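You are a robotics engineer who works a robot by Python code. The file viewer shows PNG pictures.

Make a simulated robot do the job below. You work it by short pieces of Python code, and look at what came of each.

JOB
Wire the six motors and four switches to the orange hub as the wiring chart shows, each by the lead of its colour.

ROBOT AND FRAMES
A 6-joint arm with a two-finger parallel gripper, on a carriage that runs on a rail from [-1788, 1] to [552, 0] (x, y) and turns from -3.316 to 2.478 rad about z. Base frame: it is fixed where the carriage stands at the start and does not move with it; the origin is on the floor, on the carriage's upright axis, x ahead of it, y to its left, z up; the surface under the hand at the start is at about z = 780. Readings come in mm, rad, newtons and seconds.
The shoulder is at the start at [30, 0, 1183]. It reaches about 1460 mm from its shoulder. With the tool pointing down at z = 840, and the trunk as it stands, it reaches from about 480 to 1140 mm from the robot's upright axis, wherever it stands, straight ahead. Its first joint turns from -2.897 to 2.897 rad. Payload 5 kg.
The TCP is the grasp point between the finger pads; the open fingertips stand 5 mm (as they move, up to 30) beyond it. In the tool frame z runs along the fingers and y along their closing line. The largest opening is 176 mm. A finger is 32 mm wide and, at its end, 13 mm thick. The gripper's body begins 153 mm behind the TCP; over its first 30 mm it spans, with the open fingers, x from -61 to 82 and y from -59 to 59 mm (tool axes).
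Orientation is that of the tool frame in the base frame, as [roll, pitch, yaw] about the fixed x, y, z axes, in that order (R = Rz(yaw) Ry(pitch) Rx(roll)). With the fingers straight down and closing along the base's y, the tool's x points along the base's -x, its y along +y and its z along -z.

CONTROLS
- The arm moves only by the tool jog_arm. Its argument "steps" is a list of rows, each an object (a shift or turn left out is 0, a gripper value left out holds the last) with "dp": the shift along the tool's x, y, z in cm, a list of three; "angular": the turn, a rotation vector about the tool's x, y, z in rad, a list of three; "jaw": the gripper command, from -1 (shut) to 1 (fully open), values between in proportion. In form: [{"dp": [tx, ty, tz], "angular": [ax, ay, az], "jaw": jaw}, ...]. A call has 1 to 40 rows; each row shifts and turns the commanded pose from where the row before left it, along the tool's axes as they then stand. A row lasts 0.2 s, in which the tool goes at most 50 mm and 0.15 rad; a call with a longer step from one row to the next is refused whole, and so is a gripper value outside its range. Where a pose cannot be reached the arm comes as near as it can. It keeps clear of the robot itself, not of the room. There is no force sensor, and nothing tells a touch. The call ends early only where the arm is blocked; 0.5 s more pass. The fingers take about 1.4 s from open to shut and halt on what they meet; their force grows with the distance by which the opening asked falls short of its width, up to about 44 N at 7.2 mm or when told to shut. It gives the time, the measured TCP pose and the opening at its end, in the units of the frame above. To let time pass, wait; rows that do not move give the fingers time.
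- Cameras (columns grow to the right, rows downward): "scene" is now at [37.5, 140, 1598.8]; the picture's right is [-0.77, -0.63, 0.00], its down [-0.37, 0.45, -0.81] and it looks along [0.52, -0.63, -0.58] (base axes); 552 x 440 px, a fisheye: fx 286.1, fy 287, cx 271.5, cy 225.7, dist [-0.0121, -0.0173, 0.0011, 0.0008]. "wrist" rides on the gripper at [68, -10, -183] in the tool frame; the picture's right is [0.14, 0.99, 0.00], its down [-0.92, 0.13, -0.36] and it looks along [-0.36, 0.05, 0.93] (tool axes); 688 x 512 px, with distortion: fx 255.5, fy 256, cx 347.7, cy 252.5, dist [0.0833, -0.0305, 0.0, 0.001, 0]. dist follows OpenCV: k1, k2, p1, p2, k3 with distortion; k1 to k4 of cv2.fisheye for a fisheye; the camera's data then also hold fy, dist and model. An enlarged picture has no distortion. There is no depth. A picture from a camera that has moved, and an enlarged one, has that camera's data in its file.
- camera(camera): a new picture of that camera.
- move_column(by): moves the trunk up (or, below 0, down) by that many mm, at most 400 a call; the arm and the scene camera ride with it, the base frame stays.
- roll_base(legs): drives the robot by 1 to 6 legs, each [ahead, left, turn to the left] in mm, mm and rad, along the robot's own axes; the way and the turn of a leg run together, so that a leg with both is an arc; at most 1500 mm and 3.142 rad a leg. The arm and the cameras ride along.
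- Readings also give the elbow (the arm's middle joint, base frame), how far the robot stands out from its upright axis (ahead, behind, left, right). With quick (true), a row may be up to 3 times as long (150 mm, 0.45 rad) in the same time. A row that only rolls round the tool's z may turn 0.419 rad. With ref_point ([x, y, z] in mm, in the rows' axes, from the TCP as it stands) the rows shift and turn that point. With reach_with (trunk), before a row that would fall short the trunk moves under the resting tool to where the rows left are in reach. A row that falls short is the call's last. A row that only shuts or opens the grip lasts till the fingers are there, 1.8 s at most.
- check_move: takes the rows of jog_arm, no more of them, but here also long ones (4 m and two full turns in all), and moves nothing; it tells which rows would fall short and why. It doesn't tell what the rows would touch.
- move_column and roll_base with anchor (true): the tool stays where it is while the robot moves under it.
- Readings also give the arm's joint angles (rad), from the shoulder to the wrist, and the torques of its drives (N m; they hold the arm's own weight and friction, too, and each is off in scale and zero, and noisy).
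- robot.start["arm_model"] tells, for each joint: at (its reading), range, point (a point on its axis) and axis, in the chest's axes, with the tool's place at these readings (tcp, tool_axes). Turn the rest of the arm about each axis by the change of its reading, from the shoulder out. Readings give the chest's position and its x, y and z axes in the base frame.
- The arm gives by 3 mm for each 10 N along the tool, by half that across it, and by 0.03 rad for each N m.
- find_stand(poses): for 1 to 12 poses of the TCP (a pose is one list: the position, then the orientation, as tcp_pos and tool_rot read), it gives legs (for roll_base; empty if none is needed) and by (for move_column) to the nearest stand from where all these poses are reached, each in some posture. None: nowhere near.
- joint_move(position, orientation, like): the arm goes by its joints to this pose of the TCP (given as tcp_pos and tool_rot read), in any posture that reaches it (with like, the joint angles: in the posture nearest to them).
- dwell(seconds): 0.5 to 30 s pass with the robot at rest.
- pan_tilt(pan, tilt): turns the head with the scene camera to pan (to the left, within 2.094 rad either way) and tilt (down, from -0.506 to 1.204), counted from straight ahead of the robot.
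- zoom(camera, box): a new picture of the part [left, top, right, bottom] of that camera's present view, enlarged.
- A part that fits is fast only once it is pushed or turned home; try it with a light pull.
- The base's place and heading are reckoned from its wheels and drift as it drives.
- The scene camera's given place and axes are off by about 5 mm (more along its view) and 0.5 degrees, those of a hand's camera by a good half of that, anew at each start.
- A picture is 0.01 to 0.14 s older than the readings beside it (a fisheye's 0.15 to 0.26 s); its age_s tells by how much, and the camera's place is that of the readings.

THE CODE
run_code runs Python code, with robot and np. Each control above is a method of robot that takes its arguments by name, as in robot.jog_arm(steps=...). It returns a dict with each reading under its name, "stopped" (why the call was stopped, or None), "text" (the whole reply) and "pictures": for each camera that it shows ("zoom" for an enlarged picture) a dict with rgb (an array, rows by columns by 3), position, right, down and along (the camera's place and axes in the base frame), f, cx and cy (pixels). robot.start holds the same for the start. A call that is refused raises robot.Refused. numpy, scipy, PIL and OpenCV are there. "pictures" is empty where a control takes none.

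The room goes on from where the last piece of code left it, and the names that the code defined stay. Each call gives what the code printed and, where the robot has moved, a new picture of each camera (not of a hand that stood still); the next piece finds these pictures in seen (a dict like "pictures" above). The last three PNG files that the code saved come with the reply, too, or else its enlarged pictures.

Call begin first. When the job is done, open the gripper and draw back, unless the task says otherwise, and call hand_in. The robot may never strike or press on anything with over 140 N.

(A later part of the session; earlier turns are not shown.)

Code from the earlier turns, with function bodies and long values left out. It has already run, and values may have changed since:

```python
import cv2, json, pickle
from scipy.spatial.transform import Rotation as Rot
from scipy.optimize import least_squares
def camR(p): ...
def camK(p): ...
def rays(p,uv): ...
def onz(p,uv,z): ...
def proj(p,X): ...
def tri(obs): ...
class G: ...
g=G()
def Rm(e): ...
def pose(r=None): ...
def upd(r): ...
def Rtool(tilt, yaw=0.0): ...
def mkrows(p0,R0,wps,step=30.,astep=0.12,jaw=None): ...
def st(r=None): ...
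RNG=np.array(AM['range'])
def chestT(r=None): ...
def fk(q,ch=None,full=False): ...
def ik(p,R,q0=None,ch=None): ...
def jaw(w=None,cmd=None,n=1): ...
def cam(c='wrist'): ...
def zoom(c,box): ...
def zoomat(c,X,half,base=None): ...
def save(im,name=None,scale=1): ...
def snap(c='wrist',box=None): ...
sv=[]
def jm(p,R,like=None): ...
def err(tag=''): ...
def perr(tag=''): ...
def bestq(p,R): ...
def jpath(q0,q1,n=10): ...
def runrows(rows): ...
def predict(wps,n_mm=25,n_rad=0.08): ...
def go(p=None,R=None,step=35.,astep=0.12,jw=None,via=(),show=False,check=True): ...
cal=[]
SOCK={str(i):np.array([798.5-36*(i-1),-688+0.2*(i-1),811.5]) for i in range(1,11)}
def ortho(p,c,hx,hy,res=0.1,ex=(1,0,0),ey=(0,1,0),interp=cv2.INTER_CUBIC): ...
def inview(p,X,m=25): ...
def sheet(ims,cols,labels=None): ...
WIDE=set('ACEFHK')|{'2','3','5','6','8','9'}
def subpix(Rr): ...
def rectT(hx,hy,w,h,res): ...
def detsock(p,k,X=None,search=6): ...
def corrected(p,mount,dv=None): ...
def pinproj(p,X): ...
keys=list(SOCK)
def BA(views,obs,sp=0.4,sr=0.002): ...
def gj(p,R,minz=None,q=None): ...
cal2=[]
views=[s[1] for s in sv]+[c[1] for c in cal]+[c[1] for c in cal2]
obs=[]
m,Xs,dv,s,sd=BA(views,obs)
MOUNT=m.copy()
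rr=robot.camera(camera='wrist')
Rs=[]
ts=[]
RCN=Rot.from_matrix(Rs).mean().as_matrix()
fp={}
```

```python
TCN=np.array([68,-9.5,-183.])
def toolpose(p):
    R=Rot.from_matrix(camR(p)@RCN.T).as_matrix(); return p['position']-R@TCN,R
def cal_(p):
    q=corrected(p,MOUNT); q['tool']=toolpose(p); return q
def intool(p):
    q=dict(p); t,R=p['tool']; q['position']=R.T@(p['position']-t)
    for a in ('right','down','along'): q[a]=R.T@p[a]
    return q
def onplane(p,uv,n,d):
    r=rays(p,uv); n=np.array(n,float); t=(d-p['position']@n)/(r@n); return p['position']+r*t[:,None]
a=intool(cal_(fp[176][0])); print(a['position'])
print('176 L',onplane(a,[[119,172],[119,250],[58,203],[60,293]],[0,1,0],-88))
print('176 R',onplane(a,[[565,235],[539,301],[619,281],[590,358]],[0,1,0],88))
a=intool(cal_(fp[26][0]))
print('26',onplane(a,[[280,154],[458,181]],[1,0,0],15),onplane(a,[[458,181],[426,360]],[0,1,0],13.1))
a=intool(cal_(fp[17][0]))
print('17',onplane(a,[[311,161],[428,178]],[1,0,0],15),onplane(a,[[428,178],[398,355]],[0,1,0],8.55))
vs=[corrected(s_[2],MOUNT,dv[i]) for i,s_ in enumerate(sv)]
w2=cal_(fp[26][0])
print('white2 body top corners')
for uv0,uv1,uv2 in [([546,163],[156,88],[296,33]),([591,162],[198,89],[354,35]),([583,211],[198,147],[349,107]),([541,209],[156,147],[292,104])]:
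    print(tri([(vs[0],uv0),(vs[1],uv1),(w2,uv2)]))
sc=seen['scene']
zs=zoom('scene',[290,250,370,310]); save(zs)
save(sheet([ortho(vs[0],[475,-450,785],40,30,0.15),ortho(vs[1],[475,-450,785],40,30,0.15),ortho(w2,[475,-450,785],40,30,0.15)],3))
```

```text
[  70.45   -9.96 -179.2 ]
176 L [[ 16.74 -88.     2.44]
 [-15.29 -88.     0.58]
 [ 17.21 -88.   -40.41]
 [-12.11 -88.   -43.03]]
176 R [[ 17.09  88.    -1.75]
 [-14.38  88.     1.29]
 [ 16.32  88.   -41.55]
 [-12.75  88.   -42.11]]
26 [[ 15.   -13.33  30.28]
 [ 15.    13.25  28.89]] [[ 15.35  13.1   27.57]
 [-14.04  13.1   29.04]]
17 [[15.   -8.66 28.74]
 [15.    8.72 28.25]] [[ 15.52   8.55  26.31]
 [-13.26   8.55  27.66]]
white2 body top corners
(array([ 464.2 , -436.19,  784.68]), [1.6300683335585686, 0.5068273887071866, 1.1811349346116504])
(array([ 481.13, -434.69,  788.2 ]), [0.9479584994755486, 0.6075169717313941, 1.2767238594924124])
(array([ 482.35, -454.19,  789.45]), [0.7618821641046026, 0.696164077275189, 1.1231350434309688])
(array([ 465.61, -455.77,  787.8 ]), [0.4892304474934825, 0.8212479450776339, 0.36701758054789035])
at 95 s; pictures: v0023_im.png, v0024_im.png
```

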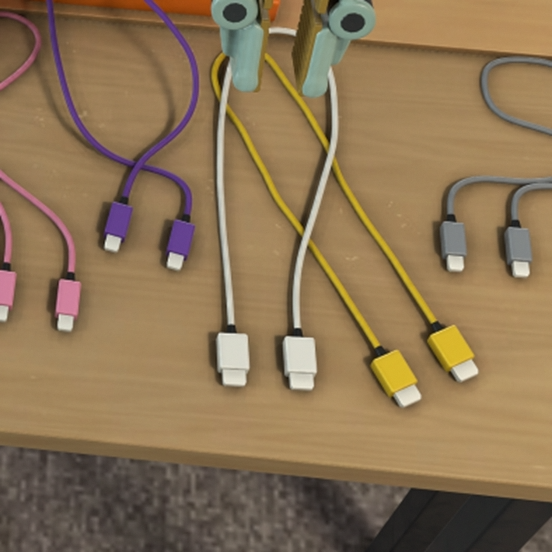

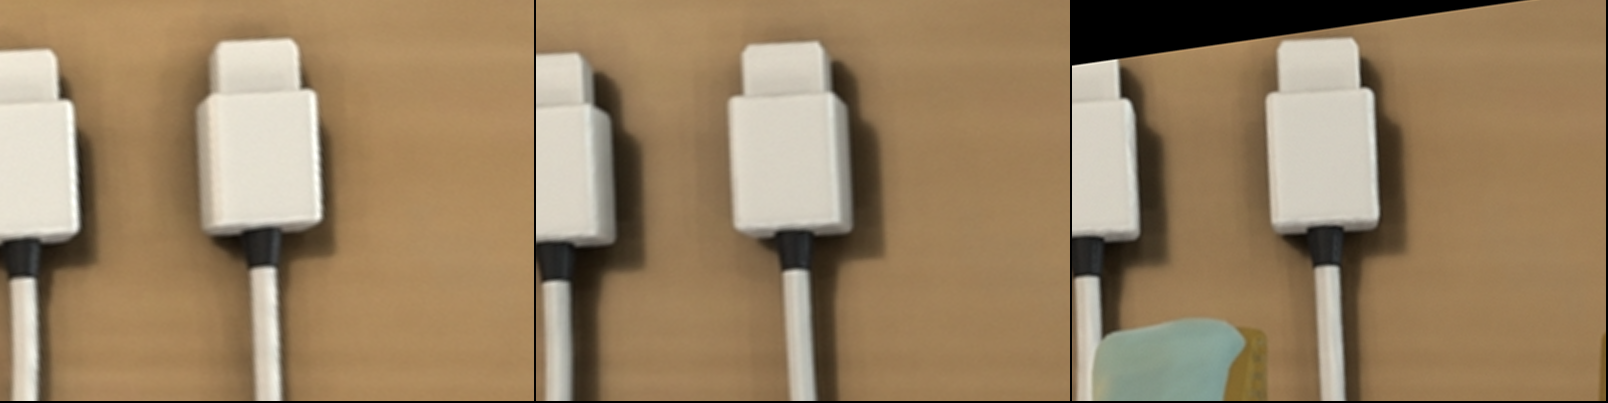

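```python
def sweep(a,b,c,zs,hx=25,hy=15):
    out=[]
    for z in zs:
        A=ortho(a,[c[0],c[1],z],hx,hy,0.3).astype(np.float32).mean(2);B=ortho(b,[c[0],c[1],z],hx,hy,0.3).astype(np.float32).mean(2)
        A=cv2.GaussianBlur(A,(0,0),1)-cv2.GaussianBlur(A,(0,0),5);B=cv2.GaussianBlur(B,(0,0),1)-cv2.GaussianBlur(B,(0,0),5)
        Rr=cv2.matchTemplate(A,B[4:-4,:],cv2.TM_CCOEFF_NORMED); out.append(Rr.max())
    return zs[int(np.argmax(out))],np.max(out)
zs_=np.arange(770,790,0.25)
print(sweep(vs[0],vs[1],[490,-410],zs_,15,8),sweep(vs[1],vs[2],[640,-420],zs_,25,12),sweep(vs[2],vs[3],[800,-430],zs_,25,20))
jaw(80)
cl=[]
for p,R in [([457,-430,850],Rtool(20)),([380,-440,850],Rtool(10,-35)),([560,-460,850],Rtool(-15,30))]:
    gj(p,R,minz=830); upd(robot.dwell(seconds=0.5)); a=cam()
    b=cal_(zoomat('wrist',[457,-445,785],57,cal_(a))); c=cal_(zoomat('wrist',[500,-470,785],110,cal_(a))); cl.append((b,c)); save(b)
```

```text
(np.float64(774.0), np.float32(0.8750002)) (np.float64(778.75), np.float32(0.6061118)) (np.float64(780.25), np.float32(0.73312813))
Traceback (most recent call last):
  File "code20", line 14, in <module>
    gj(p,R,minz=830); upd(robot.dwell(seconds=0.5)); a=cam()
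    ~~^^^^^^^^^^^^^^
  File "code16", line 4, in gj
    if q is None: raise RuntimeError('no ik')
                  ^^^^^^^^^^^^^^^^^^^^^^^^^^^
RuntimeError: no ik
at 102 s; pictures: scene, wrist, v0025_im.png, v0026_im.png
```

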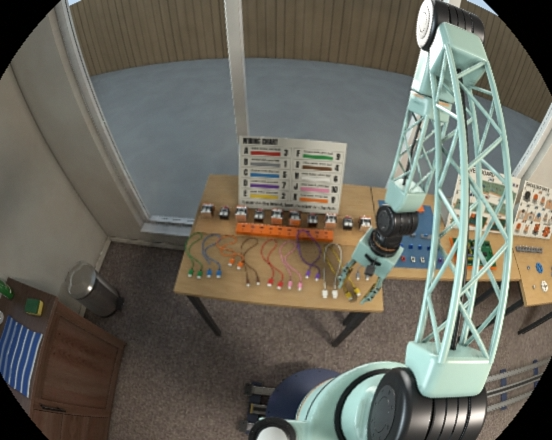

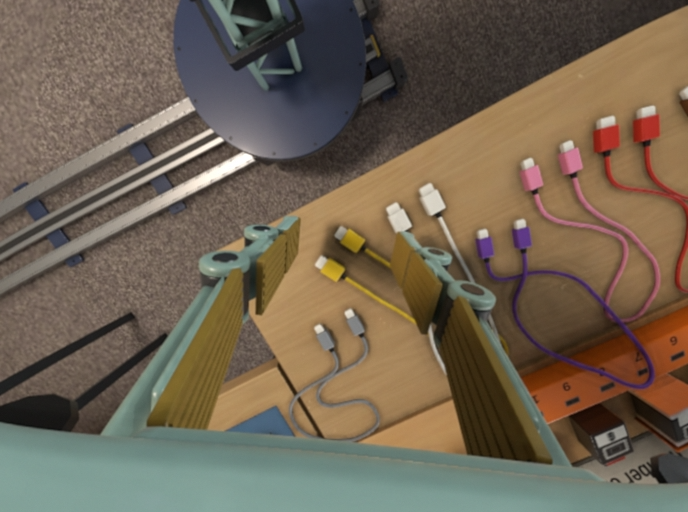

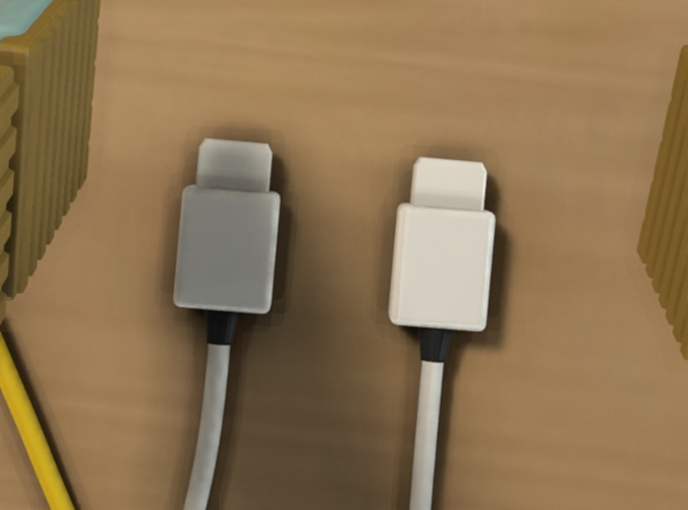

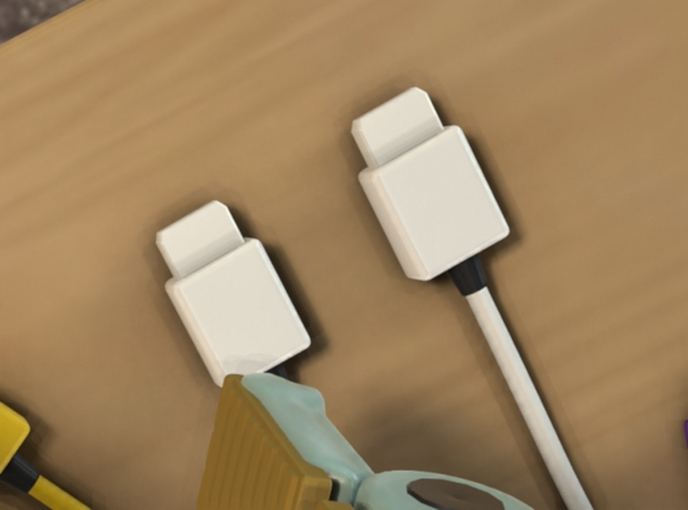

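```python
for p,R in [([500,-450,860],Rtool(35,60))]:
    go([400,-450,900]); gj(p,R,minz=830); upd(robot.dwell(seconds=0.5)); a=cam()
    b=cal_(zoomat('wrist',[457,-445,785],57,cal_(a))); c=cal_(zoomat('wrist',[500,-470,785],110,cal_(a))); cl.append((b,c)); save(b)
from scipy.spatial import ConvexHull
from scipy.ndimage import map_coordinates
import itertools
DIM={'wide':dict(L=20,W=16,H=8,Lt=9,Wt=12,Ht=4.5),'narrow':dict(L=20,W=12,H=8,Lt=9,Wt=8,Ht=4.5)}
def plugverts(D,r=0.9,ch=0.9):
    b=[]
    for sx,sy,sz in itertools.product([-1,1],repeat=3):
        c=np.array([-D['L']/2+sx*(D['L']/2-r),sy*(D['W']/2-r),sz*(D['H']/2-r)])
        for d in ([1,0,0],[0,1,0],[0,0,1],[.707,.707,0],[.707,0,.707],[0,.707,.707],[.577,.577,.577]):
            b.append(c+r*np.array(d)*[sx,sy,sz])
    t=[]
    for sy,sz in itertools.product([-1,1],repeat=2):
        t+=[[0,sy*D['Wt']/2,sz*D['Ht']/2],[D['Lt']-ch*1.3,sy*D['Wt']/2,sz*D['Ht']/2],[D['Lt'],sy*(D['Wt']/2-ch),sz*(D['Ht']/2-ch)]]
    return np.array(b),np.array(t,float)
def inpoly(poly,pts,m=0.):
    pl=poly.astype(np.float32).reshape(-1,1,2)
    return np.array([cv2.pointPolygonTest(pl,(float(u),float(v)),True)>m for u,v in pts])
def contour(p,P,Rp,D,ds=3.):
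    # samples on the outline: (part,i,j,t), pixel, outward normal
    V=plugverts(D); U=[proj(p,v@Rp.T+P) for v in V]; hs=[ConvexHull(u).vertices for u in U]
    camloc=Rp.T@(p['position']-P); out=[]
    for part in (0,1):
        h=hs[part];u=U[part];cen=u[h].mean(0)
        for i,j in zip(h,np.roll(h,-1)):
            Ln=np.linalg.norm(u[j]-u[i])
            if Ln<ds*1.5: continue
            n=np.array([u[j][1]-u[i][1],u[i][0]-u[j][0]])/Ln
            if n@(u[i]-cen)<0: n=-n
            k=int(Ln/ds)
            for t in (np.arange(k)+0.5)/k:
                px=u[i]*(1-t)+u[j]*t; X=V[part][i]*(1-t)+V[part][j]*t
                o=1-part
                ins=inpoly(U[o][hs[o]],[px],-1.0)[0]
                if ins and ((part==1 and camloc[0]<0) or (part==0 and camloc[0]>0)): continue
                if part==0 and X[0]<-D['L']+1 and abs(X[1])<3.5: continue
                out.append((part,i,j,t,px,n))
    return out
def edgefind(p,pts,ns,rng):
    if 'sm' not in p: p['sm']=cv2.GaussianBlur(p['rgb'].astype(np.float32),(0,0),0.8)
    s=np.arange(-rng,rng+0.01,0.5)
    q=pts[:,None,:]+ns[:,None,:]*s[None,:,None]
    pr=np.stack([map_coordinates(p['sm'][...,c],[q[...,1],q[...,0]],order=1,mode='nearest') for c in range(3)],-1)
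    gr=np.linalg.norm(pr[:,2:]-pr[:,:-2],axis=2); w=np.exp(-0.5*(s[1:-1]/(rng*0.9))**2)
    k=np.argmax(gr*w,1); k=np.clip(k,1,gr.shape[1]-2); ii=np.arange(len(k))
    a,b,c=gr[ii,k-1],gr[ii,k],gr[ii,k+1]; den=a-2*b+c
    d=np.where(np.abs(den)>1e-6,0.5*(a-c)/np.where(np.abs(den)>1e-6,den,1),0); d=np.clip(d,-1,1)
    return s[1:-1][k]+0.5*d,b
def fitmodel(vws,model,x0,prior=None,rngs=(2.5,1.5,0.8,0.5),mask=None):
    # model(x)->(P,Rp,D); rngs in mm
    x=np.array(x0,float)
    for rg in rngs:
        P,Rp,D=model(x); data=[]
        for p in vws:
            sc=p['f']/np.linalg.norm(P-p['position'])
            cs=contour(p,P,Rp,D,ds=max(1.5,0.5*sc))
            if mask is not None: cs=[c for c in cs if mask(p,c)]
            pts=np.array([c[4] for c in cs]);ns=np.array([c[5] for c in cs])
            d,gm=edgefind(p,pts,ns,max(2,rg*sc))
            h,w=p['rgb'].shape[:2]
            ok=(gm>5)&(pts[:,0]>2)&(pts[:,0]<w-3)&(pts[:,1]>2)&(pts[:,1]<h-3)
            idx=np.array([c[:4] for c in cs])[ok]
            data.append((p,idx,(pts+ns*d[:,None])[ok],ns[ok],sc))
        def f(x):
            P,Rp,D=model(x); b,t=plugverts(D); V=np.r_[b,t]@Rp.T+P; r=[]
            for p,idx,tg,ns,sc in data:
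                off=(idx[:,0]*len(b)).astype(int); U=proj(p,V); tt=idx[:,3:4]
                u=U[off+idx[:,1].astype(int)]*(1-tt)+U[off+idx[:,2].astype(int)]*tt
                r.append(((u-tg)*ns).sum(1)/sc/(0.12*max(1,rg)))
            if prior is not None: r.append(prior(x))
            return np.concatenate(r)
        s=least_squares(f,x,loss='cauchy',diff_step=None,x_scale=1.0); x=s.x
    n=sum(len(d[1]) for d in data); res=s.fun[:n]*0.12
    return x,dict(n=n,inl=float(np.mean(np.abs(res)<0.2)),med=float(np.median(np.abs(res))),sd=np.sqrt(np.diag(np.linalg.pinv(s.jac.T@s.jac))))
def overlay(p,P,Rp,D,crop=22,size=340,extra=None):
    sc=p['f']/np.linalg.norm(P-p['position']); c=proj(p,P-Rp[:,0]*5)[0]; k=size/(2*crop*sc)
    M=np.array([[k,0,size/2-k*c[0]],[0,k,size/2-k*c[1]]]); im=cv2.warpAffine(p['rgb'],M,(size,size),flags=cv2.INTER_CUBIC)
    for cc in contour(p,P,Rp,D,ds=max(1,0.8*sc)):
        u=M@np.r_[cc[4],1]; cv2.circle(im,(int(u[0]*16),int(u[1]*16)),14,(0,255,255),-1,cv2.LINE_AA,4)
    if extra is not None:
        for X in extra:
            u=M@np.r_[proj(p,X)[0],1]; cv2.circle(im,(int(u[0]*16),int(u[1]*16)),20,(255,0,255),-1,cv2.LINE_AA,4)
    return im
def Rflat(hd): # heading in deg from +y, ccw
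    return Rot.from_euler('z',90+hd,degrees=True).as_matrix()
vws=[c[0] for c in cl]
def mod(x): return x[:3],Rflat(x[3]),dict(L=x[4],W=x[5],H=x[6],Lt=x[7],Wt=x[8],Ht=x[9])
x0=np.r_[onz(vws[0],[[446,208]],787)[0][:2],783,2,20,16,8,9,12,4.5]
x,info=fitmodel(vws,mod,x0,prior=lambda x:(x-x0)/3); print(x,info)
save(sheet([overlay(p,*mod(x)) for p in vws],3))
```

```text
[ 473.06 -434.61  782.71    2.55   19.96   15.92    9.57    8.05   11.58    6.64] {'n': 478, 'inl': 0.7280334728033473, 'med': 0.08924734189609716, 'sd': array([0.02, 0.03, 0.05, 0.08, 0.05, 0.08, 0.29, 0.05, 0.1 , 0.42])}
at 106 s; pictures: scene, wrist, v0027_im.png, v0028_im.png
```

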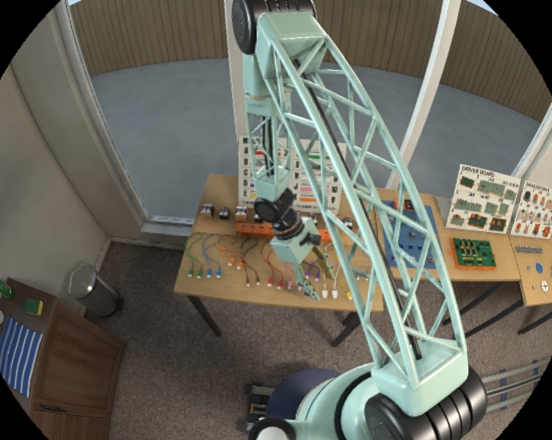

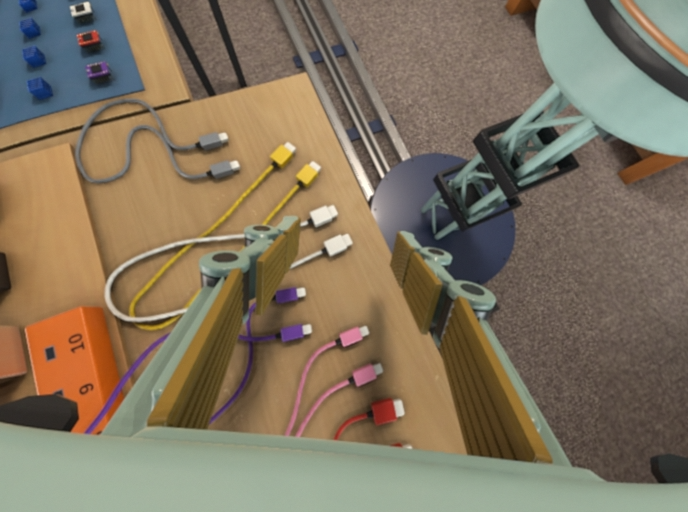

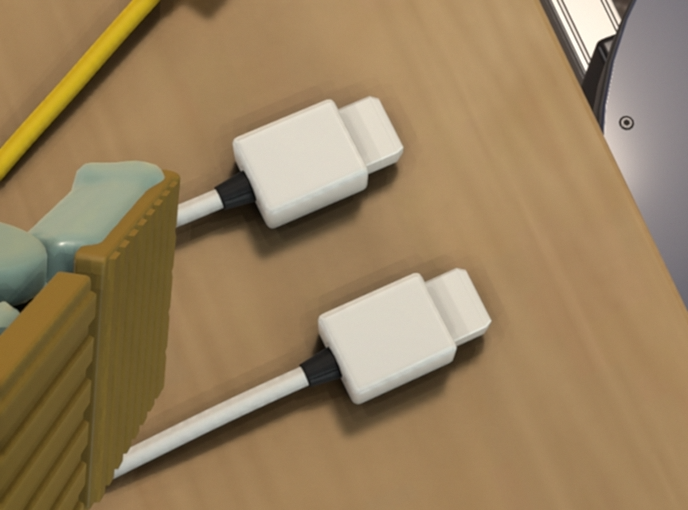

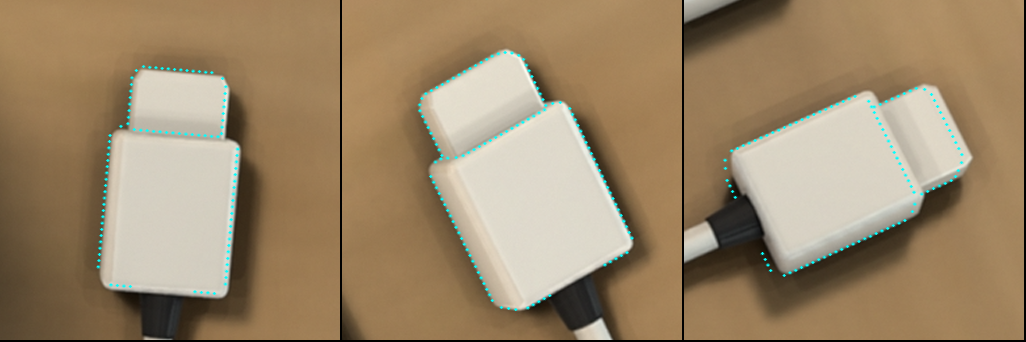

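```python
def fitdims(vws,P0,hd,D0,iters=3):
    keysD=['L','W','H','Lt','Wt','Ht']; D=dict(D0); P=np.array(P0,float); vv=[dict(v) for v in vws]
    for it in range(iters):
        for v in vv:
            def mod(x): return P+x[0]*v['right']+x[1]*v['down'],Rflat(hd),D
            x,_=fitmodel([v],mod,[0,0],rngs=(2.5,1.2,0.6) if it==0 else (0.6,))
            v['position']=v['position']-x[0]*v['right']-x[1]*v['down']
        x0=np.r_[P,hd,[D[k] for k in keysD]]; xp=np.r_[P,hd,[D0[k] for k in keysD]]
        def mod(x): return x[:3],Rflat(x[3]),dict(zip(keysD,x[4:]))
        x,info=fitmodel(vv,mod,x0,prior=lambda x:(x-xp)/2,rngs=(0.8,0.5)); P,_,D=mod(x); hd=x[3]
    print(x,info,[(a['position']-b['position']).round(2) for a,b in zip(vv,vws)])
    return [overlay(p,*mod(x)) for p in vv]
o1=fitdims(vws,[473,-434.6,783],2.5,DIM['wide'],5)
vw2=[c[1] for c in cl]
save(sheet([v['rgb'] for v in vw2],3))
save(sheet(o1,3))
```

```text
[ 473.01 -434.6   782.96    2.63   19.88   16.11    8.82    8.33   12.09    4.58] {'n': 531, 'inl': 0.9717514124293786, 'med': 0.026316104776249093, 'sd': array([0.01, 0.02, 0.03, 0.05, 0.03, 0.04, 0.16, 0.03, 0.05, 0.21])} [array([-0.38,  0.66, -0.03]), array([ 0.05,  0.11, -0.02]), array([-0.04, -0.88, -0.15])]
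at 106 s; pictures: v0030_im.png
```

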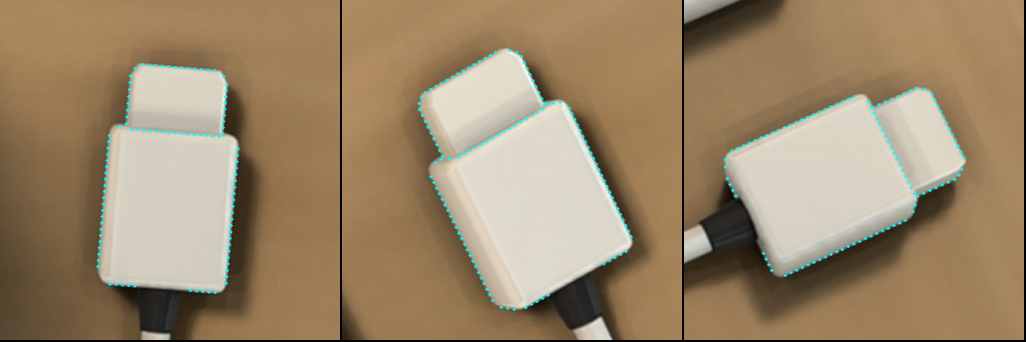

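```python
TABLE=778.7
DIM['wide']=dict(L=20,W=16,H=8.6,Lt=8.3,Wt=12,Ht=4.5); DIM['narrow']=dict(L=20,W=12,H=8.6,Lt=8.3,Wt=8,Ht=4.5)
a=cam(); pk=cal_(zoomat('wrist',[585,-460,783],57,cal_(a)))
P0=onz(cal_(a),[[360,334]],787)[0]; print(P0)
def mod(x): return np.r_[x[:2],783],Rflat(x[2]),dict(L=x[3],W=x[4],H=x[5],Lt=x[6],Wt=x[7],Ht=4.5)
x0=np.r_[P0[:2],-5,20,12,8.6,8.3,8]
x,info=fitmodel([pk],mod,x0,prior=lambda x:(x-x0)/np.array([9,9,20,2,2,1,2,2]),rngs=(3,2,1.2,.8,.5)); print(x,info)
x2,info=fitmodel([vs[1]],mod,x,prior=lambda x:(x-x0)/np.array([9,9,20,2,2,1,2,2]),rngs=(3,2,1.2,.8,.5)); print(x2,info)
save(sheet([overlay(pk,*mod(x)),overlay(vs[1],*mod(x2))],2))
# small-move response in a plugging posture
go([500,-500,930],Rtool(20,30))
gj([457,-700,930],Rtool(-30),minz=880)
def tp():
    return toolpose(cam())
def terr():
    t,R=tp(); return np.r_[t-g.cmd[0],1000*Rot.from_matrix(R@g.cmd[1].T).as_rotvec()]
print(terr())
for d in [[1,0,0]]*3+[[-1,0,0]]*4+[[0,1,0]]*3+[[0,-1,0]]*4+[[0,0,-2]]*4+[[0,0,2]]*2:
    go(g.cmd[0]+d,check=False); print(d,terr(),err()[0])
```

```text
[ 566.17 -456.52  787.  ]
[ 565.42 -455.5    -3.15   20.18   12.07    8.98    8.12    8.13] {'n': 156, 'inl': 0.9935897435897436, 'med': 0.016536137251945512, 'sd': array([0.02, 0.06, 0.09, 0.07, 0.11, 1.03, 0.07, 0.05])}
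[ 564.16 -456.08   -3.17   19.91   12.14    8.45    8.02    8.19] {'n': 119, 'inl': 0.8991596638655462, 'med': 0.03310841545959898, 'sd': array([0.02, 0.08, 0.11, 0.17, 0.05, 1.01, 0.09, 0.06])}
[-0.63  0.54  1.2   6.95 -2.33  5.89]
[1, 0, 0] [ 0.56  0.62 -0.54  4.41 -0.26  5.53] [0.4 0.1 0.3]
[1, 0, 0] [ 1.12 -0.21  0.76  5.8  -1.08  5.93] [-0.1 -0.8  0.8]
[1, 0, 0] [ 0.48 -0.08  0.64  5.27 -1.39  5.37] [ 0.4 -0.3  0.3]
[-1, 0, 0] [ 0.53  0.56  0.5   5.47 -0.66  6.34] [-0.3  0.1  0.3]
[-1, 0, 0] [ 0.17 -0.25 -0.14  6.24  2.39  6.46] [-0.6 -1.2  0.3]
[-1, 0, 0] [ 0.32 -0.34  1.35  6.55 -1.01  3.3 ] [-0.2  0.   0.5]
[-1, 0, 0] [ 0.41  0.5   0.34  5.94 -1.09  4.5 ] [-1.1  0.3  0.8]
[0, 1, 0] [-0.3  -0.03 -0.12  4.92 -0.45  4.95] [0.4 0.8 0. ]
[0, 1, 0] [ 0.44  0.09 -0.27  5.13  1.44  4.16] [-0.2  0.7  0.2]
[0, 1, 0] [ 0.25 -0.97 -0.41  5.45  1.43  4.19] [-0.3 -0.4  0. ]
[0, -1, 0] [ 0.26 -0.06 -0.42  5.52  1.34  4.16] [-0.4  0.6  0. ]
[0, -1, 0] [ 1.22 -0.83  0.31  3.35  0.41  4.44] [ 0.3 -0.3 -0.7]
[0, -1, 0] [ 0.27  1.21 -0.76  5.17 -0.39  5.5 ] [0.  0.3 0.5]
[0, -1, 0] [ 1.41 -0.05  0.39  4.78  1.01  4.9 ] [ 0.  -0.7 -0.5]
[0, 0, -2] [ 0.51  0.73 -0.1   5.46  0.24  4.27] [-0.4  0.4  1.3]
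[0, 0, -2] [ 0.64 -0.37 -0.4   5.43  0.1   4.35] [-0.3 -1.7 -0.6]
[0, 0, -2] [0.11 1.2  0.2  6.   1.52 4.  ] [-1.2 -0.2 -0.8]
[0, 0, -2] [ 0.53 -0.75  0.39  5.54 -0.38  4.56] [-1.  -1.1 -0.5]
[0, 0, 2] [ 0.06 -0.12 -1.34  5.76 -0.9   4.96] [ 0.6  0.  -0.3]
[0, 0, 2] [ 0.18  0.68 -0.32  4.2   0.79  5.16] [0.6 1.  0. ]
at 120 s; pictures: scene, wrist, v0031_im.png
```

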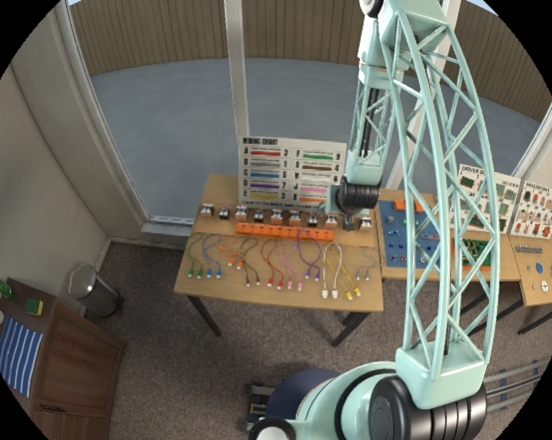

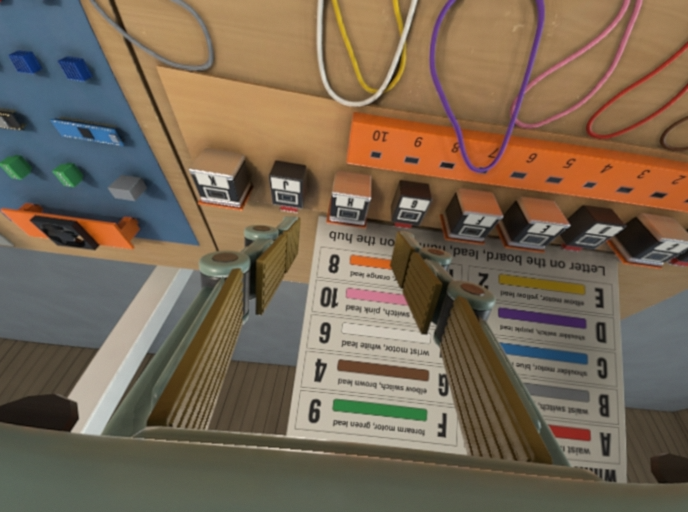

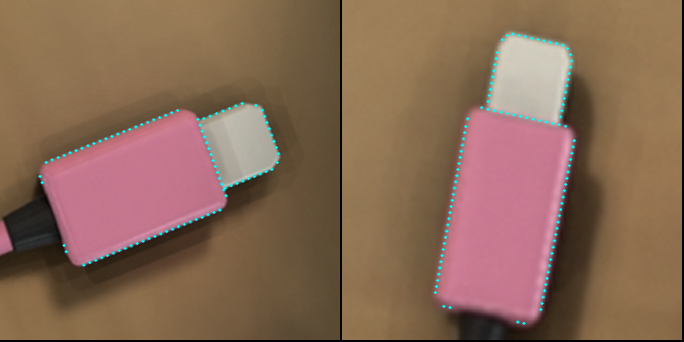

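```python
DIM['wide'].update(H=8.5,Lt=8.15); DIM['narrow'].update(H=8.5,Lt=8.15)
ZP=TABLE+4.25
LEADS={'red':('A','3'),'grey':('B','1'),'blue':('C','5'),'purple':('D','7'),'yellow':('E','2'),'green':('F','9'),'brown':('G','4'),'white':('H','6'),'pink':('J','10'),'orange':('K','8')}
def dimof(col): return DIM['wide' if LEADS[col][0] in WIDE else 'narrow']
ZT=29.3
def wristpath(p1,R1,q1=None,tip=np.array([0,0,ZT]),viap=None,n=None):
    # wrist joints run straight, the fingertip point runs along a straight line (or through viap)
    p0,R0=g.cmd; ch=chestT()
    qa,e=ik(p0,R0,g.r['joint angles']); qb=bestq(p1,R1) if q1 is None else q1
    if qb is None: raise RuntimeError('no ik')
    pts=[p0+R0@tip]+[np.array(v,float) for v in (viap or [])]+[np.array(p1,float)+R1@tip]
    seg=np.r_[0,np.cumsum([np.linalg.norm(b-a)+1e-3 for a,b in zip(pts,pts[1:])])]
    n=n or int(max(np.abs(qb-qa).max()/0.07,np.linalg.norm(qb[4:]-qa[4:])/0.085,seg[-1]/22,2))+1
    q=qa.copy(); out=[];qs=[]
    for t in np.arange(1,n+1)/n:
        tg=np.array([np.interp(t*seg[-1],seg,[p[k] for p in pts]) for k in range(3)])
        qq=qa+(qb-qa)*t
        def f(x):
            q_=qq.copy();q_[[0,1,3]]=x; pp,RR=fk(q_,ch); return pp+RR@tip-tg
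        s=least_squares(f,np.clip(q[[0,1,3]],RNG[[0,1,3],0]+.02,RNG[[0,1,3],1]-.02),bounds=(RNG[[0,1,3],0]+0.01,RNG[[0,1,3],1]-0.01))
        q=qq.copy();q[[0,1,3]]=s.x
        if np.linalg.norm(s.fun)>25: raise RuntimeError('wristpath unreachable at t=%.2f %s'%(t,q))
        out.append(fk(q,ch));qs.append(q)
    out[-1]=(np.array(p1,float),R1)
    return out,np.array(qs)
def gw(p1,R1,viap=None,q1=None):
    wps,qs=wristpath(p1,R1,q1=q1,viap=viap)
    rows=mkrows(g.cmd[0],g.cmd[1],wps,45,0.14)
    runrows(rows); g.cmd=(np.array(p1,float),R1.copy())
    dq=np.abs(np.array(g.r['joint angles'])-qs[-1]).max(); e,er=err()
    if dq>0.15 or np.linalg.norm(e)>4: print('gw: posture differs',np.array(g.r['joint angles']),qs[-1],e)
def grasp_pose(P,Rp,th=60,s=3.0,h=0.8):
    a,w,n=Rp.T; t=np.radians(th)
    zt=np.sin(t)*a-np.cos(t)*n; xt=np.cos(t)*a+np.sin(t)*n; R=np.c_[xt,np.cross(zt,xt),zt]
    K=P+a*(s-20)+n*(h-4.25)
    return K+16*xt-ZT*zt,R
def clearance(p,R):
    # least distance of hand and wrist from the chart plane, and heights of the hand's lower edges
    nch=np.array([0,270,130.]);nch/=np.linalg.norm(nch); c0=np.array([0,-820,780.])
    pts=[p+R@np.array([x,y,z]) for x in(-61,61) for y in(-62,62) for z in(-153,-262)]
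    d=min([(X-c0)@nch for X in pts if 400<X[0]<860 and X[2]<1075] or [999])
    wc=p-333*R[:,2]; dw=(wc-c0)@nch-62 if 350<wc[0]<910 and wc[2]<1120 else 999
    return round(d),round(dw),p+R@np.array([-61,0,-153]),p+R@np.array([-61,0,-262])
pg,Rg=grasp_pose(np.array([473,-434.6,ZP]),Rflat(2.6)); print(pg,bestq(pg,Rg),clearance(pg,Rg))
jaw(24)
gw(pg+[0,0,90],Rg,viap=[[465,-600,930]]); st(); perr()
```

```text
[ 474.56 -468.94  808.01] [-0.11  1.34  0.    1.71  0.07  1.14  0.01] (128, 79, array([ 481.95, -631.77,  831.68]), array([ 486.24, -726.07,  886.18]))
t 127.0 p [ 473.3 -469.4  898. ] z [-0.04  0.86 -0.5 ] y [1.   0.05 0.  ] w 23.6 q [-0.11  1.2   0.    1.8   0.07  1.18  0.01] trunk [-300.0, 50.0]
 err [-1.26 -0.46 -0.01] [-1.1 -1.9  1.7] mrad
at 127 s; pictures: scene, wrist
```

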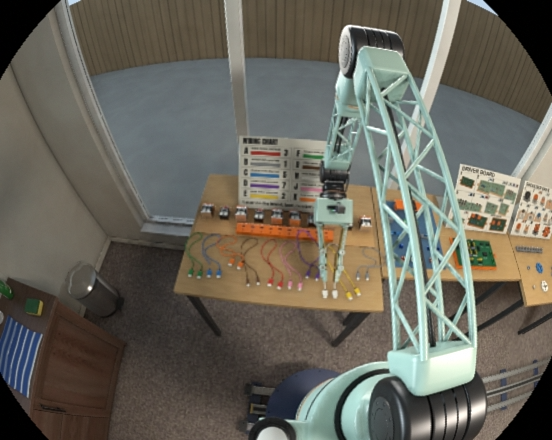

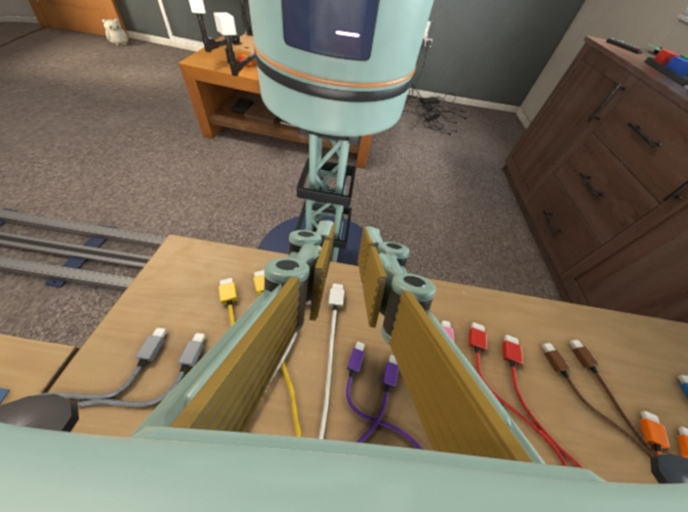

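```python
def raybox(o,d,lo,hi):
    with np.errstate(divide='ignore',invalid='ignore'):
        t1=(lo-o)/d;t2=(hi-o)/d
    return np.minimum(t1,t2).max(-1),np.maximum(t1,t2).min(-1)
def occluded(p,X,w,m=0.0):
    t,R=p['tool']; o=R.T@(p['position']-t); Xl=(np.array(X).reshape(-1,3)-t)@R; d=Xl-o
    occ=np.zeros(len(d),bool)
    for sg in(-1,1):
        for (x0,x1,y0,y1,z0,z1) in [(-16,17,w/2-m,w/2+14,-75,ZT+0.7),(-17,18,w/2+3,w/2+31,-30,2)]:
            ys=sorted([sg*y0,sg*y1]); a,b=raybox(o,d,np.array([x0,ys[0],z0]),np.array([x1,ys[1],z1]))
            occ|=(a<b)&(a<0.995)&(b>0)
    return occ
def fingermask(P,Rp,D,w,m=0.15):
    V=plugverts(D)
    def mk(p,c):
        X=(V[c[0]][c[1]]*(1-c[3])+V[c[0]][c[2]]*c[3])@Rp.T+P
        return not occluded(p,X,w,m)[0]
    return mk
def zc(X,half=57):
    a=cal_(cam()); return cal_(zoomat('wrist',X,half,a))
def look_plug(P,hd,col,rngs=(2.5,1.5,0.8,0.5),v=None):
    D=dimof(col); v=v or zc(P-Rflat(hd)[:,0]*5)
    def mod(x): return np.r_[x[:2],ZP+x[3]],Rflat(x[2]),D
    x0=np.r_[P[:2],hd,0]
    x,info=fitmodel([v],mod,x0,prior=lambda x:(x-x0)/np.array([5,5,10,0.01]),rngs=rngs,mask=fingermask(P,Rflat(hd),D,g.r['width'],0.6))
    x2,info2=fitmodel([v],mod,x,prior=lambda y:(y-x)/np.array([5,5,10,5]),rngs=(0.5,),mask=fingermask(P,Rflat(hd),D,g.r['width'],0.6))
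    print('plug',x[:3],'inl %.2f n %d'%(info['inl'],info['n']),'free dz %.2f'%x2[3])
    return mod(x)[0],x[2],v,info
go(pg+[0,0,18])
P,hd,v,_=look_plug(np.array([473,-434.6,ZP]),2.6,'white'); o=[overlay(v,P,Rflat(hd),dimof('white'),crop=30)]
print(v['tool'][0]-g.cmd[0])
pg,Rg=grasp_pose(P,Rflat(hd)); go(pg+[0,0,4],Rg,step=10)
P,hd,v,_=look_plug(P,hd,'white'); o.append(overlay(v,P,Rflat(hd),dimof('white'),crop=30))
print(v['tool'][0]-g.cmd[0], grasp_pose(P,Rflat(hd))[0]-v['tool'][0])
save(sheet(o,2)); save(v); save(zoom('scene',[290,170,390,310]))
```

```text
plug [ 473.09 -433.09    2.95] inl 0.85 n 158 free dz 2.53
[0.85 0.78 0.65]
plug [ 473.48 -432.89    2.9 ] inl 0.85 n 156 free dz 2.45
[1.37 0.28 0.42] [-1.01 -0.08 -4.42]
at 129 s; pictures: scene, wrist, v0032_im.png, v0033_im.png, v0034_im.png
```

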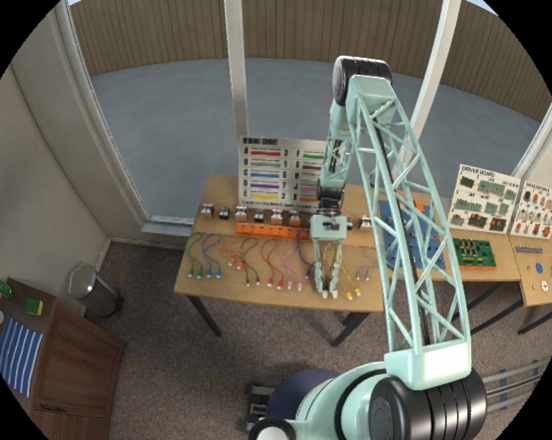

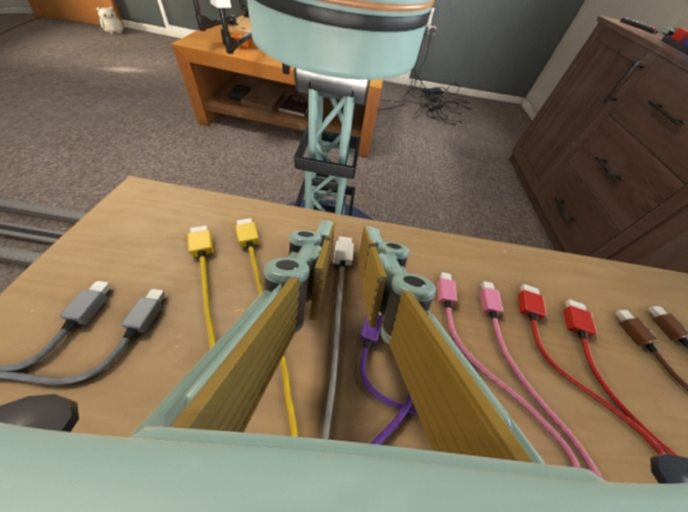

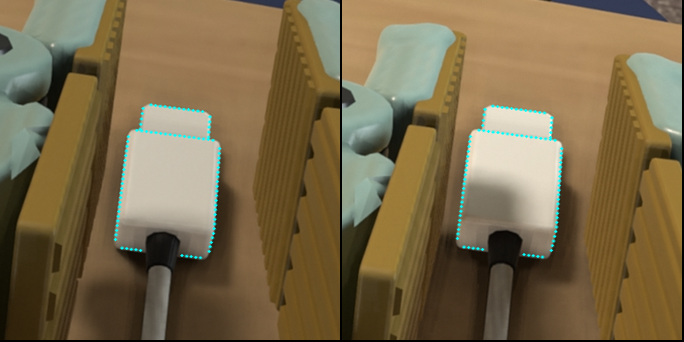

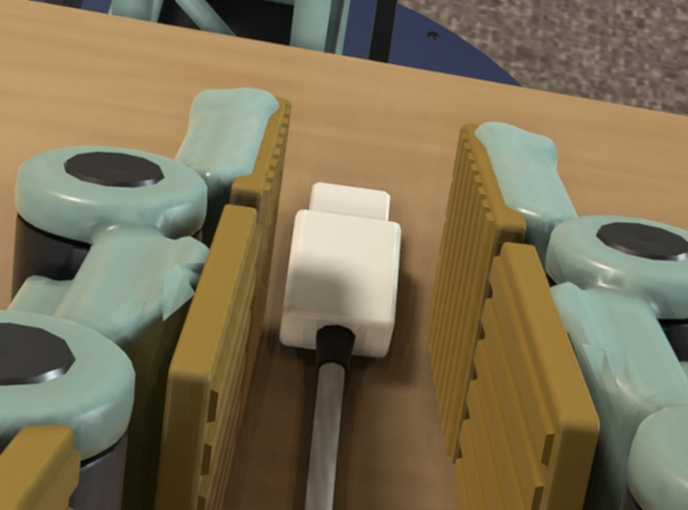

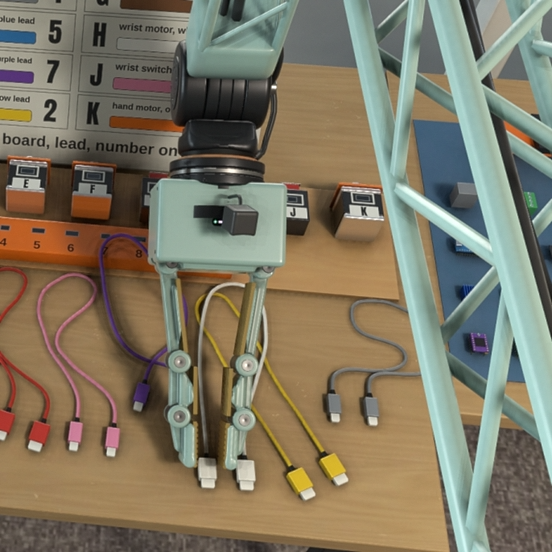

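```python
pg,Rg=grasp_pose(P,Rflat(hd)); pg=pg-np.array([0.9,0.4,0])
box=[288,205,402,290]
v0=cal_(zoom('wrist',box))
def shift(a,b,roi):
    x0,y0,x1,y1=roi; A=a['rgb'].astype(np.float32).mean(2);B=b['rgb'].astype(np.float32).mean(2)
    T=A[y0:y1,x0:x1]; m=60; Rr=cv2.matchTemplate(B[max(0,y0-m):y1+m,x0-20:x1+20],T,cv2.TM_CCOEFF_NORMED); i,j,s=subpix(Rr)
    return np.array([i-20,j-min(m,y0),s])
go(pg+[0,0,4],Rg,check=False); v0=cal_(zoom('wrist',box)); save(v0)
D=dimof('white')
for dz in [4,3,2,1,0,-1]:
    go(pg+[0,0,dz],Rg,check=False); v=cal_(zoom('wrist',box))
    print(dz,shift(v0,v,(300,150,400,230)),'pose err',err()[0],(err()[1]*1000).round(1),'tq',np.array(g.r['joint torques']))
```

```text
4 [2.18 2.03 1.  ] pose err [0.18 0.82 0.59] [-5.  -3.1 -3.3] tq [  2.82 -71.69   1.42  -3.23  -0.51   2.67   0.15]
3 [ 3.05 -1.54  1.  ] pose err [-0.52  0.82 -0.61] [-3.  -3.  -3.3] tq [  2.86 -71.63   1.66  -2.73  -0.49   2.6    0.1 ]
2 [ 4.03 -6.96  1.  ] pose err [-0.52  0.12 -0.21] [-3.  -3.  -3.3] tq [  2.8  -72.49   1.52  -3.12  -0.54   2.62   0.06]
1 [  4.83 -10.7    1.  ] pose err [-0.62  0.12 -0.51] [-3.  -3.  -3.3] tq [  2.62 -72.18   2.06  -2.9   -0.4    2.68   0.22]
0 [ 11.43 -12.66   0.99] pose err [-0.42 -0.28  0.59] [-3.  -3.  -3.3] tq [  3.03 -71.71   2.09  -2.47  -0.53   2.16   0.18]
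-1 [ 10.02 -13.48   0.99] pose err [-0.12 -0.38  1.49] [-5.2 -1.1 -2.9] tq [  2.33 -70.46   2.04  -3.67   0.03   1.35  -0.06]
at 132 s; pictures: scene, wrist, v0035_im.png
```

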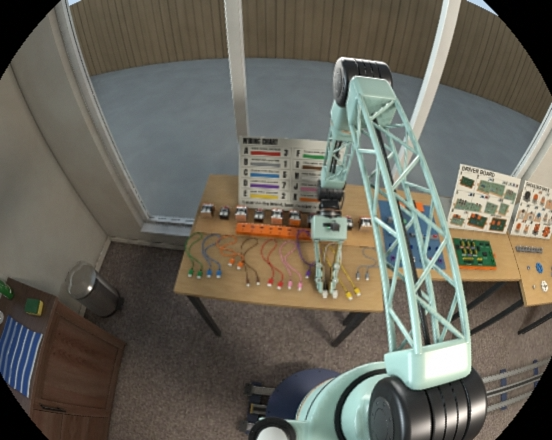

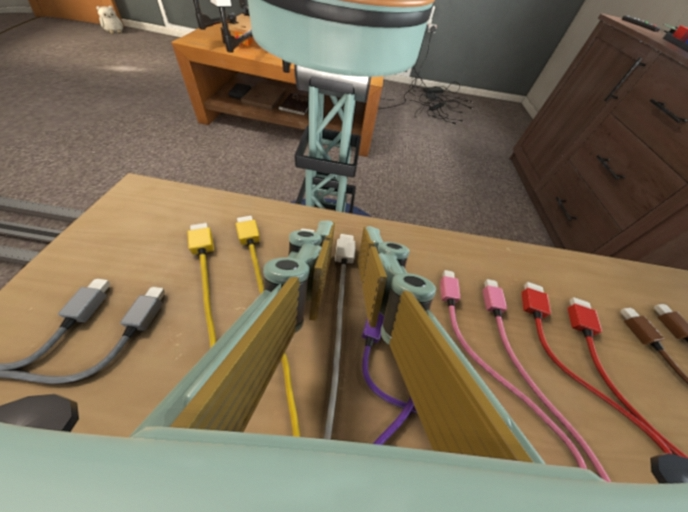

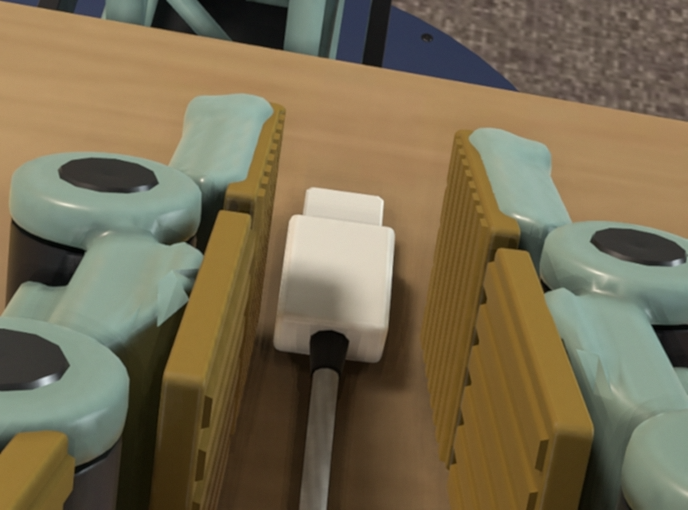

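```python
TABLE=780.0; ZP=784.3
go(pg+[0,0,3],Rg,check=False)
P,hd,v,_=look_plug(np.r_[P[:2],ZP],hd,'white')
pg2,Rg=grasp_pose(P,Rflat(hd),h=0.6); t,R=v['tool']
print('plug in tool',R.T@(P-t),'want',Rg.T@(P-pg2))
d=pg2-t; print(d); tgt=g.cmd[0]+d; tgt[2]=pg2[2]
go(tgt,Rg,check=False); print(g.r['joint torques'])
P,hd,v,_=look_plug(P,hd,'white'); t,R=v['tool']; H0=(R.T@(P-t),R.T@Rflat(hd)); print(H0[0])
jaw(6); print(g.r['width'],g.r['joint torques'])
def fit_inhand(H0,col,v=None,rngs=(2.5,1.5,0.8,0.5),sp=(1.,1.,0.7),sr=(0.02,0.03,0.02)):
    # returns pose of the plug in the tool frame; offsets: across the ray (2), along the ray, turn about plug axes
    D=dimof(col); v=v or cal_(zoom('wrist',[288,205,402,290])); t,R=v['tool']
    P0=t+R@H0[0]; R0=R@H0[1]; ray=P0-v['position']; ray/=np.linalg.norm(ray); e1=R[:,1]-ray*(ray@R[:,1]); e1/=np.linalg.norm(e1); e2=np.cross(ray,e1)
    def mod(x): return P0+x[0]*e1+x[1]*e2+x[2]*ray,R0@Rot.from_rotvec(x[3:]/100).as_matrix(),D
    sg=np.r_[sp,np.array(sr)*100]
    x,info=fitmodel([v],mod,np.zeros(6),prior=lambda x:PW*x/sg,rngs=rngs,mask=fingermask(P0,R0,D,D['W'],0.25))
    P,Rp,_=mod(x); print('inhand d',x.round(2),'inl %.2f n %d'%(info['inl'],info['n']))
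    return (R.T@(P-t),R.T@Rp),v,overlay(v,P,Rp,D,crop=24),info
PW=1.0
H1,v,o1,_=fit_inhand(H0,'white')
go(g.cmd[0]+[0,0,40],step=10)
H2,v,o2,_=fit_inhand(H0,'white'); print(H2[0],g.r['width'])
save(sheet([o1,o2],2)); save(v)
```

```text
plug [ 471.45 -434.12    2.65] inl 1.00 n 156 free dz 0.68
plug in tool [-6.52 -0.44 41.76] want [-4.34  0.   42.2 ]
[-0.43 -1.59 -1.79]
[2.38, -71.84, 2.07, -3.18, -0.34, 2.59, 0.14]
plug [ 472.66 -433.45    2.57] inl 1.00 n 156 free dz 0.38
[-4.86 -0.51 42.  ]
15.9 [2.53, -72.49, 1.61, -2.79, -0.51, 2.59, 0.21]
inhand d [ 0.48 -0.39 -1.96 -2.66  1.44 -2.49] inl 0.96 n 113
inhand d [ 0.48 -0.46 -0.22 -2.23  1.02 -2.21] inl 0.90 n 113
[-4.35 -0.04 41.92] 15.9
at 135 s; pictures: scene, wrist, v0036_im.png, v0037_im.png
```

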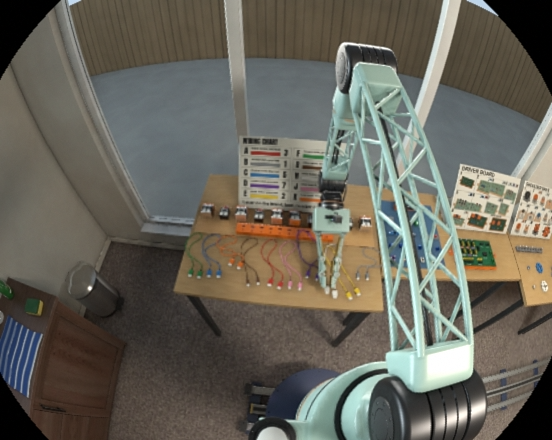

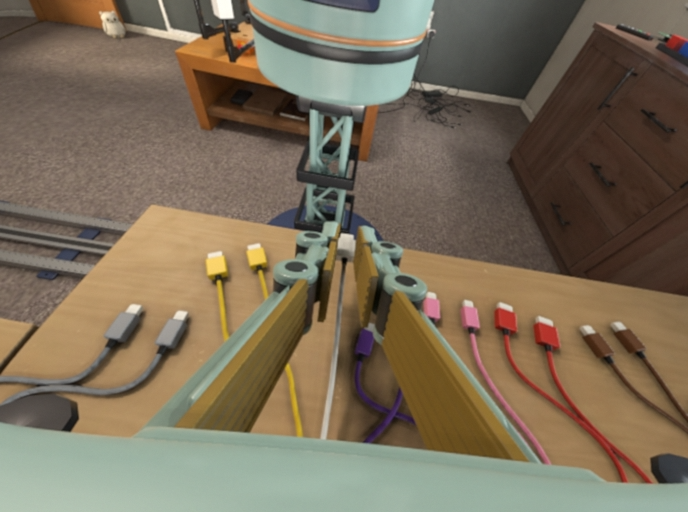

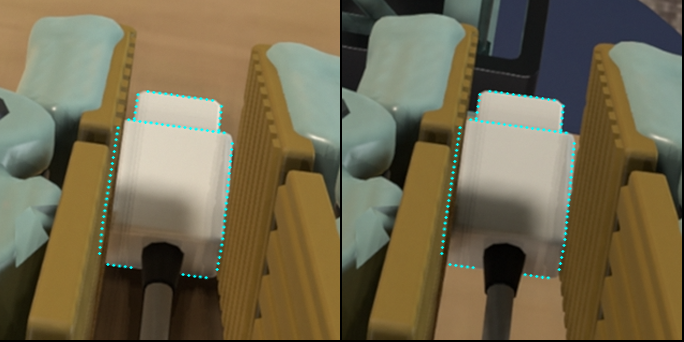

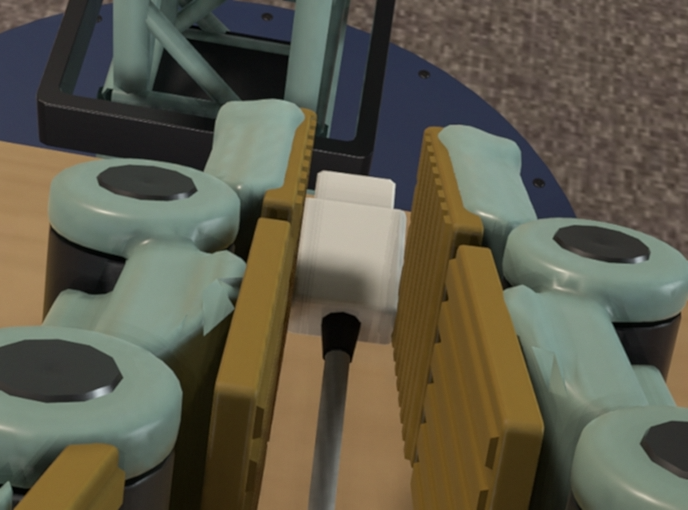

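```python
def squared(H):
    # the pads set the plug's width along the tool's y
    p,Rl=H; w=np.array([0,np.sign(Rl[1,1]),0.]); a=Rl[:,0]-w*(Rl[:,0]@w); a/=np.linalg.norm(a)
    return np.array([p[0],0,p[2]]),np.c_[a,w,np.cross(a,w)]
def fit_inhand(H0,col,v=None,rngs=(2.,1.2,0.7,0.5),sp=(1.,1.5,0.12),sr=(0.001,0.02,0.004),quiet=False):
    D=dimof(col); v=v or cal_(zoom('wrist',[288,205,402,290])); t,R=v['tool']
    P0=t+R@H0[0]; R0=R@H0[1]; ray=P0-v['position']; ray/=np.linalg.norm(ray); e1=R[:,1]-ray*(ray@R[:,1]); e1/=np.linalg.norm(e1); e2=np.cross(ray,e1)
    def mod(x): return P0+x[0]*e1+x[1]*e2+x[2]*ray,R0@Rot.from_rotvec(x[3:]/100).as_matrix(),D
    sg=np.r_[sp,np.array(sr)*100]; V=plugverts(D)
    def mk(p,c):
        X=V[c[0]][c[1]]*(1-c[3])+V[c[0]][c[2]]*c[3]
        return not(c[0]==0 and abs(X[1])>D['W']/2-1.3)
    x,info=fitmodel([v],mod,np.zeros(6),prior=lambda x:x/sg,rngs=rngs,mask=mk)
    P,Rp,_=mod(x)
    if not quiet: print('inhand d',x.round(2),'inl %.2f n %d'%(info['inl'],info['n']))
    return (R.T@(P-t),R.T@Rp),v,overlay(v,P,Rp,D,crop=24),info
H0=squared(H0)
H2,v,o2,_=fit_inhand(H0,'white',v=v); print(H2)
g.H=H2; g.col='white'
RINS=np.c_[[0,0,-1.],[-1,0,0],[0,1,0]]   # plug axes a,w,n when plugged, top face to the robot
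print(np.linalg.det(RINS))
def tool_for(P,Rp,H=None):
    H=H or g.H; R=Rp@H[1].T; return P-R@H[0],R
def ins_pose(k,gap,H=None):
    # gap: tip end above the socket's face
    return tool_for(SOCK[k]+[0,0,gap+8.15],RINS,H)
p1,R1=ins_pose('6',30); print(p1,R1,bestq(p1,R1))
gw(p1,R1,viap=[[520,-540,880],[600,-650,880]]); st(); perr()
H3,v,o3,_=fit_inhand(H2,'white'); save(sheet([o2,o3],2)); save(zoom('wrist',[224,150,464,330])); save(zoom('scene',[220,170,380,310]))
```

```text
inhand d [ 0.01 -0.46  0.    0.01  0.79 -0.01] inl 1.00 n 77
(array([-4.43,  0.01, 42.15]), array([[ 0.49,  0.  ,  0.87],
       [ 0.  , -1.  ,  0.  ],
       [ 0.87,  0.  , -0.49]]))
1.0
[ 619.11 -660.82  881.28] [[-0.    1.   -0.  ]
 [ 0.87  0.   -0.49]
 [-0.49 -0.   -0.87]] [-0.43  1.01  0.    2.35  0.32 -0.72  0.14]
t 141.2 p [ 618.8 -659.4  880.9] z [ 0.   -0.49 -0.87] y [ 1. -0.  0.] w 15.9 q [-0.43  1.01  0.    2.35  0.32 -0.72  0.14] trunk [-300.0, 50.0]
 err [-0.31  1.42 -0.38] [-0.  -1.5 -2.1] mrad
inhand d [ 0.06  0.03 -0.04 -0.02 -1.81  0.25] inl 1.00 n 68
at 141 s; pictures: scene, wrist, v0038_im.png, v0039_im.png, v0040_im.png
```

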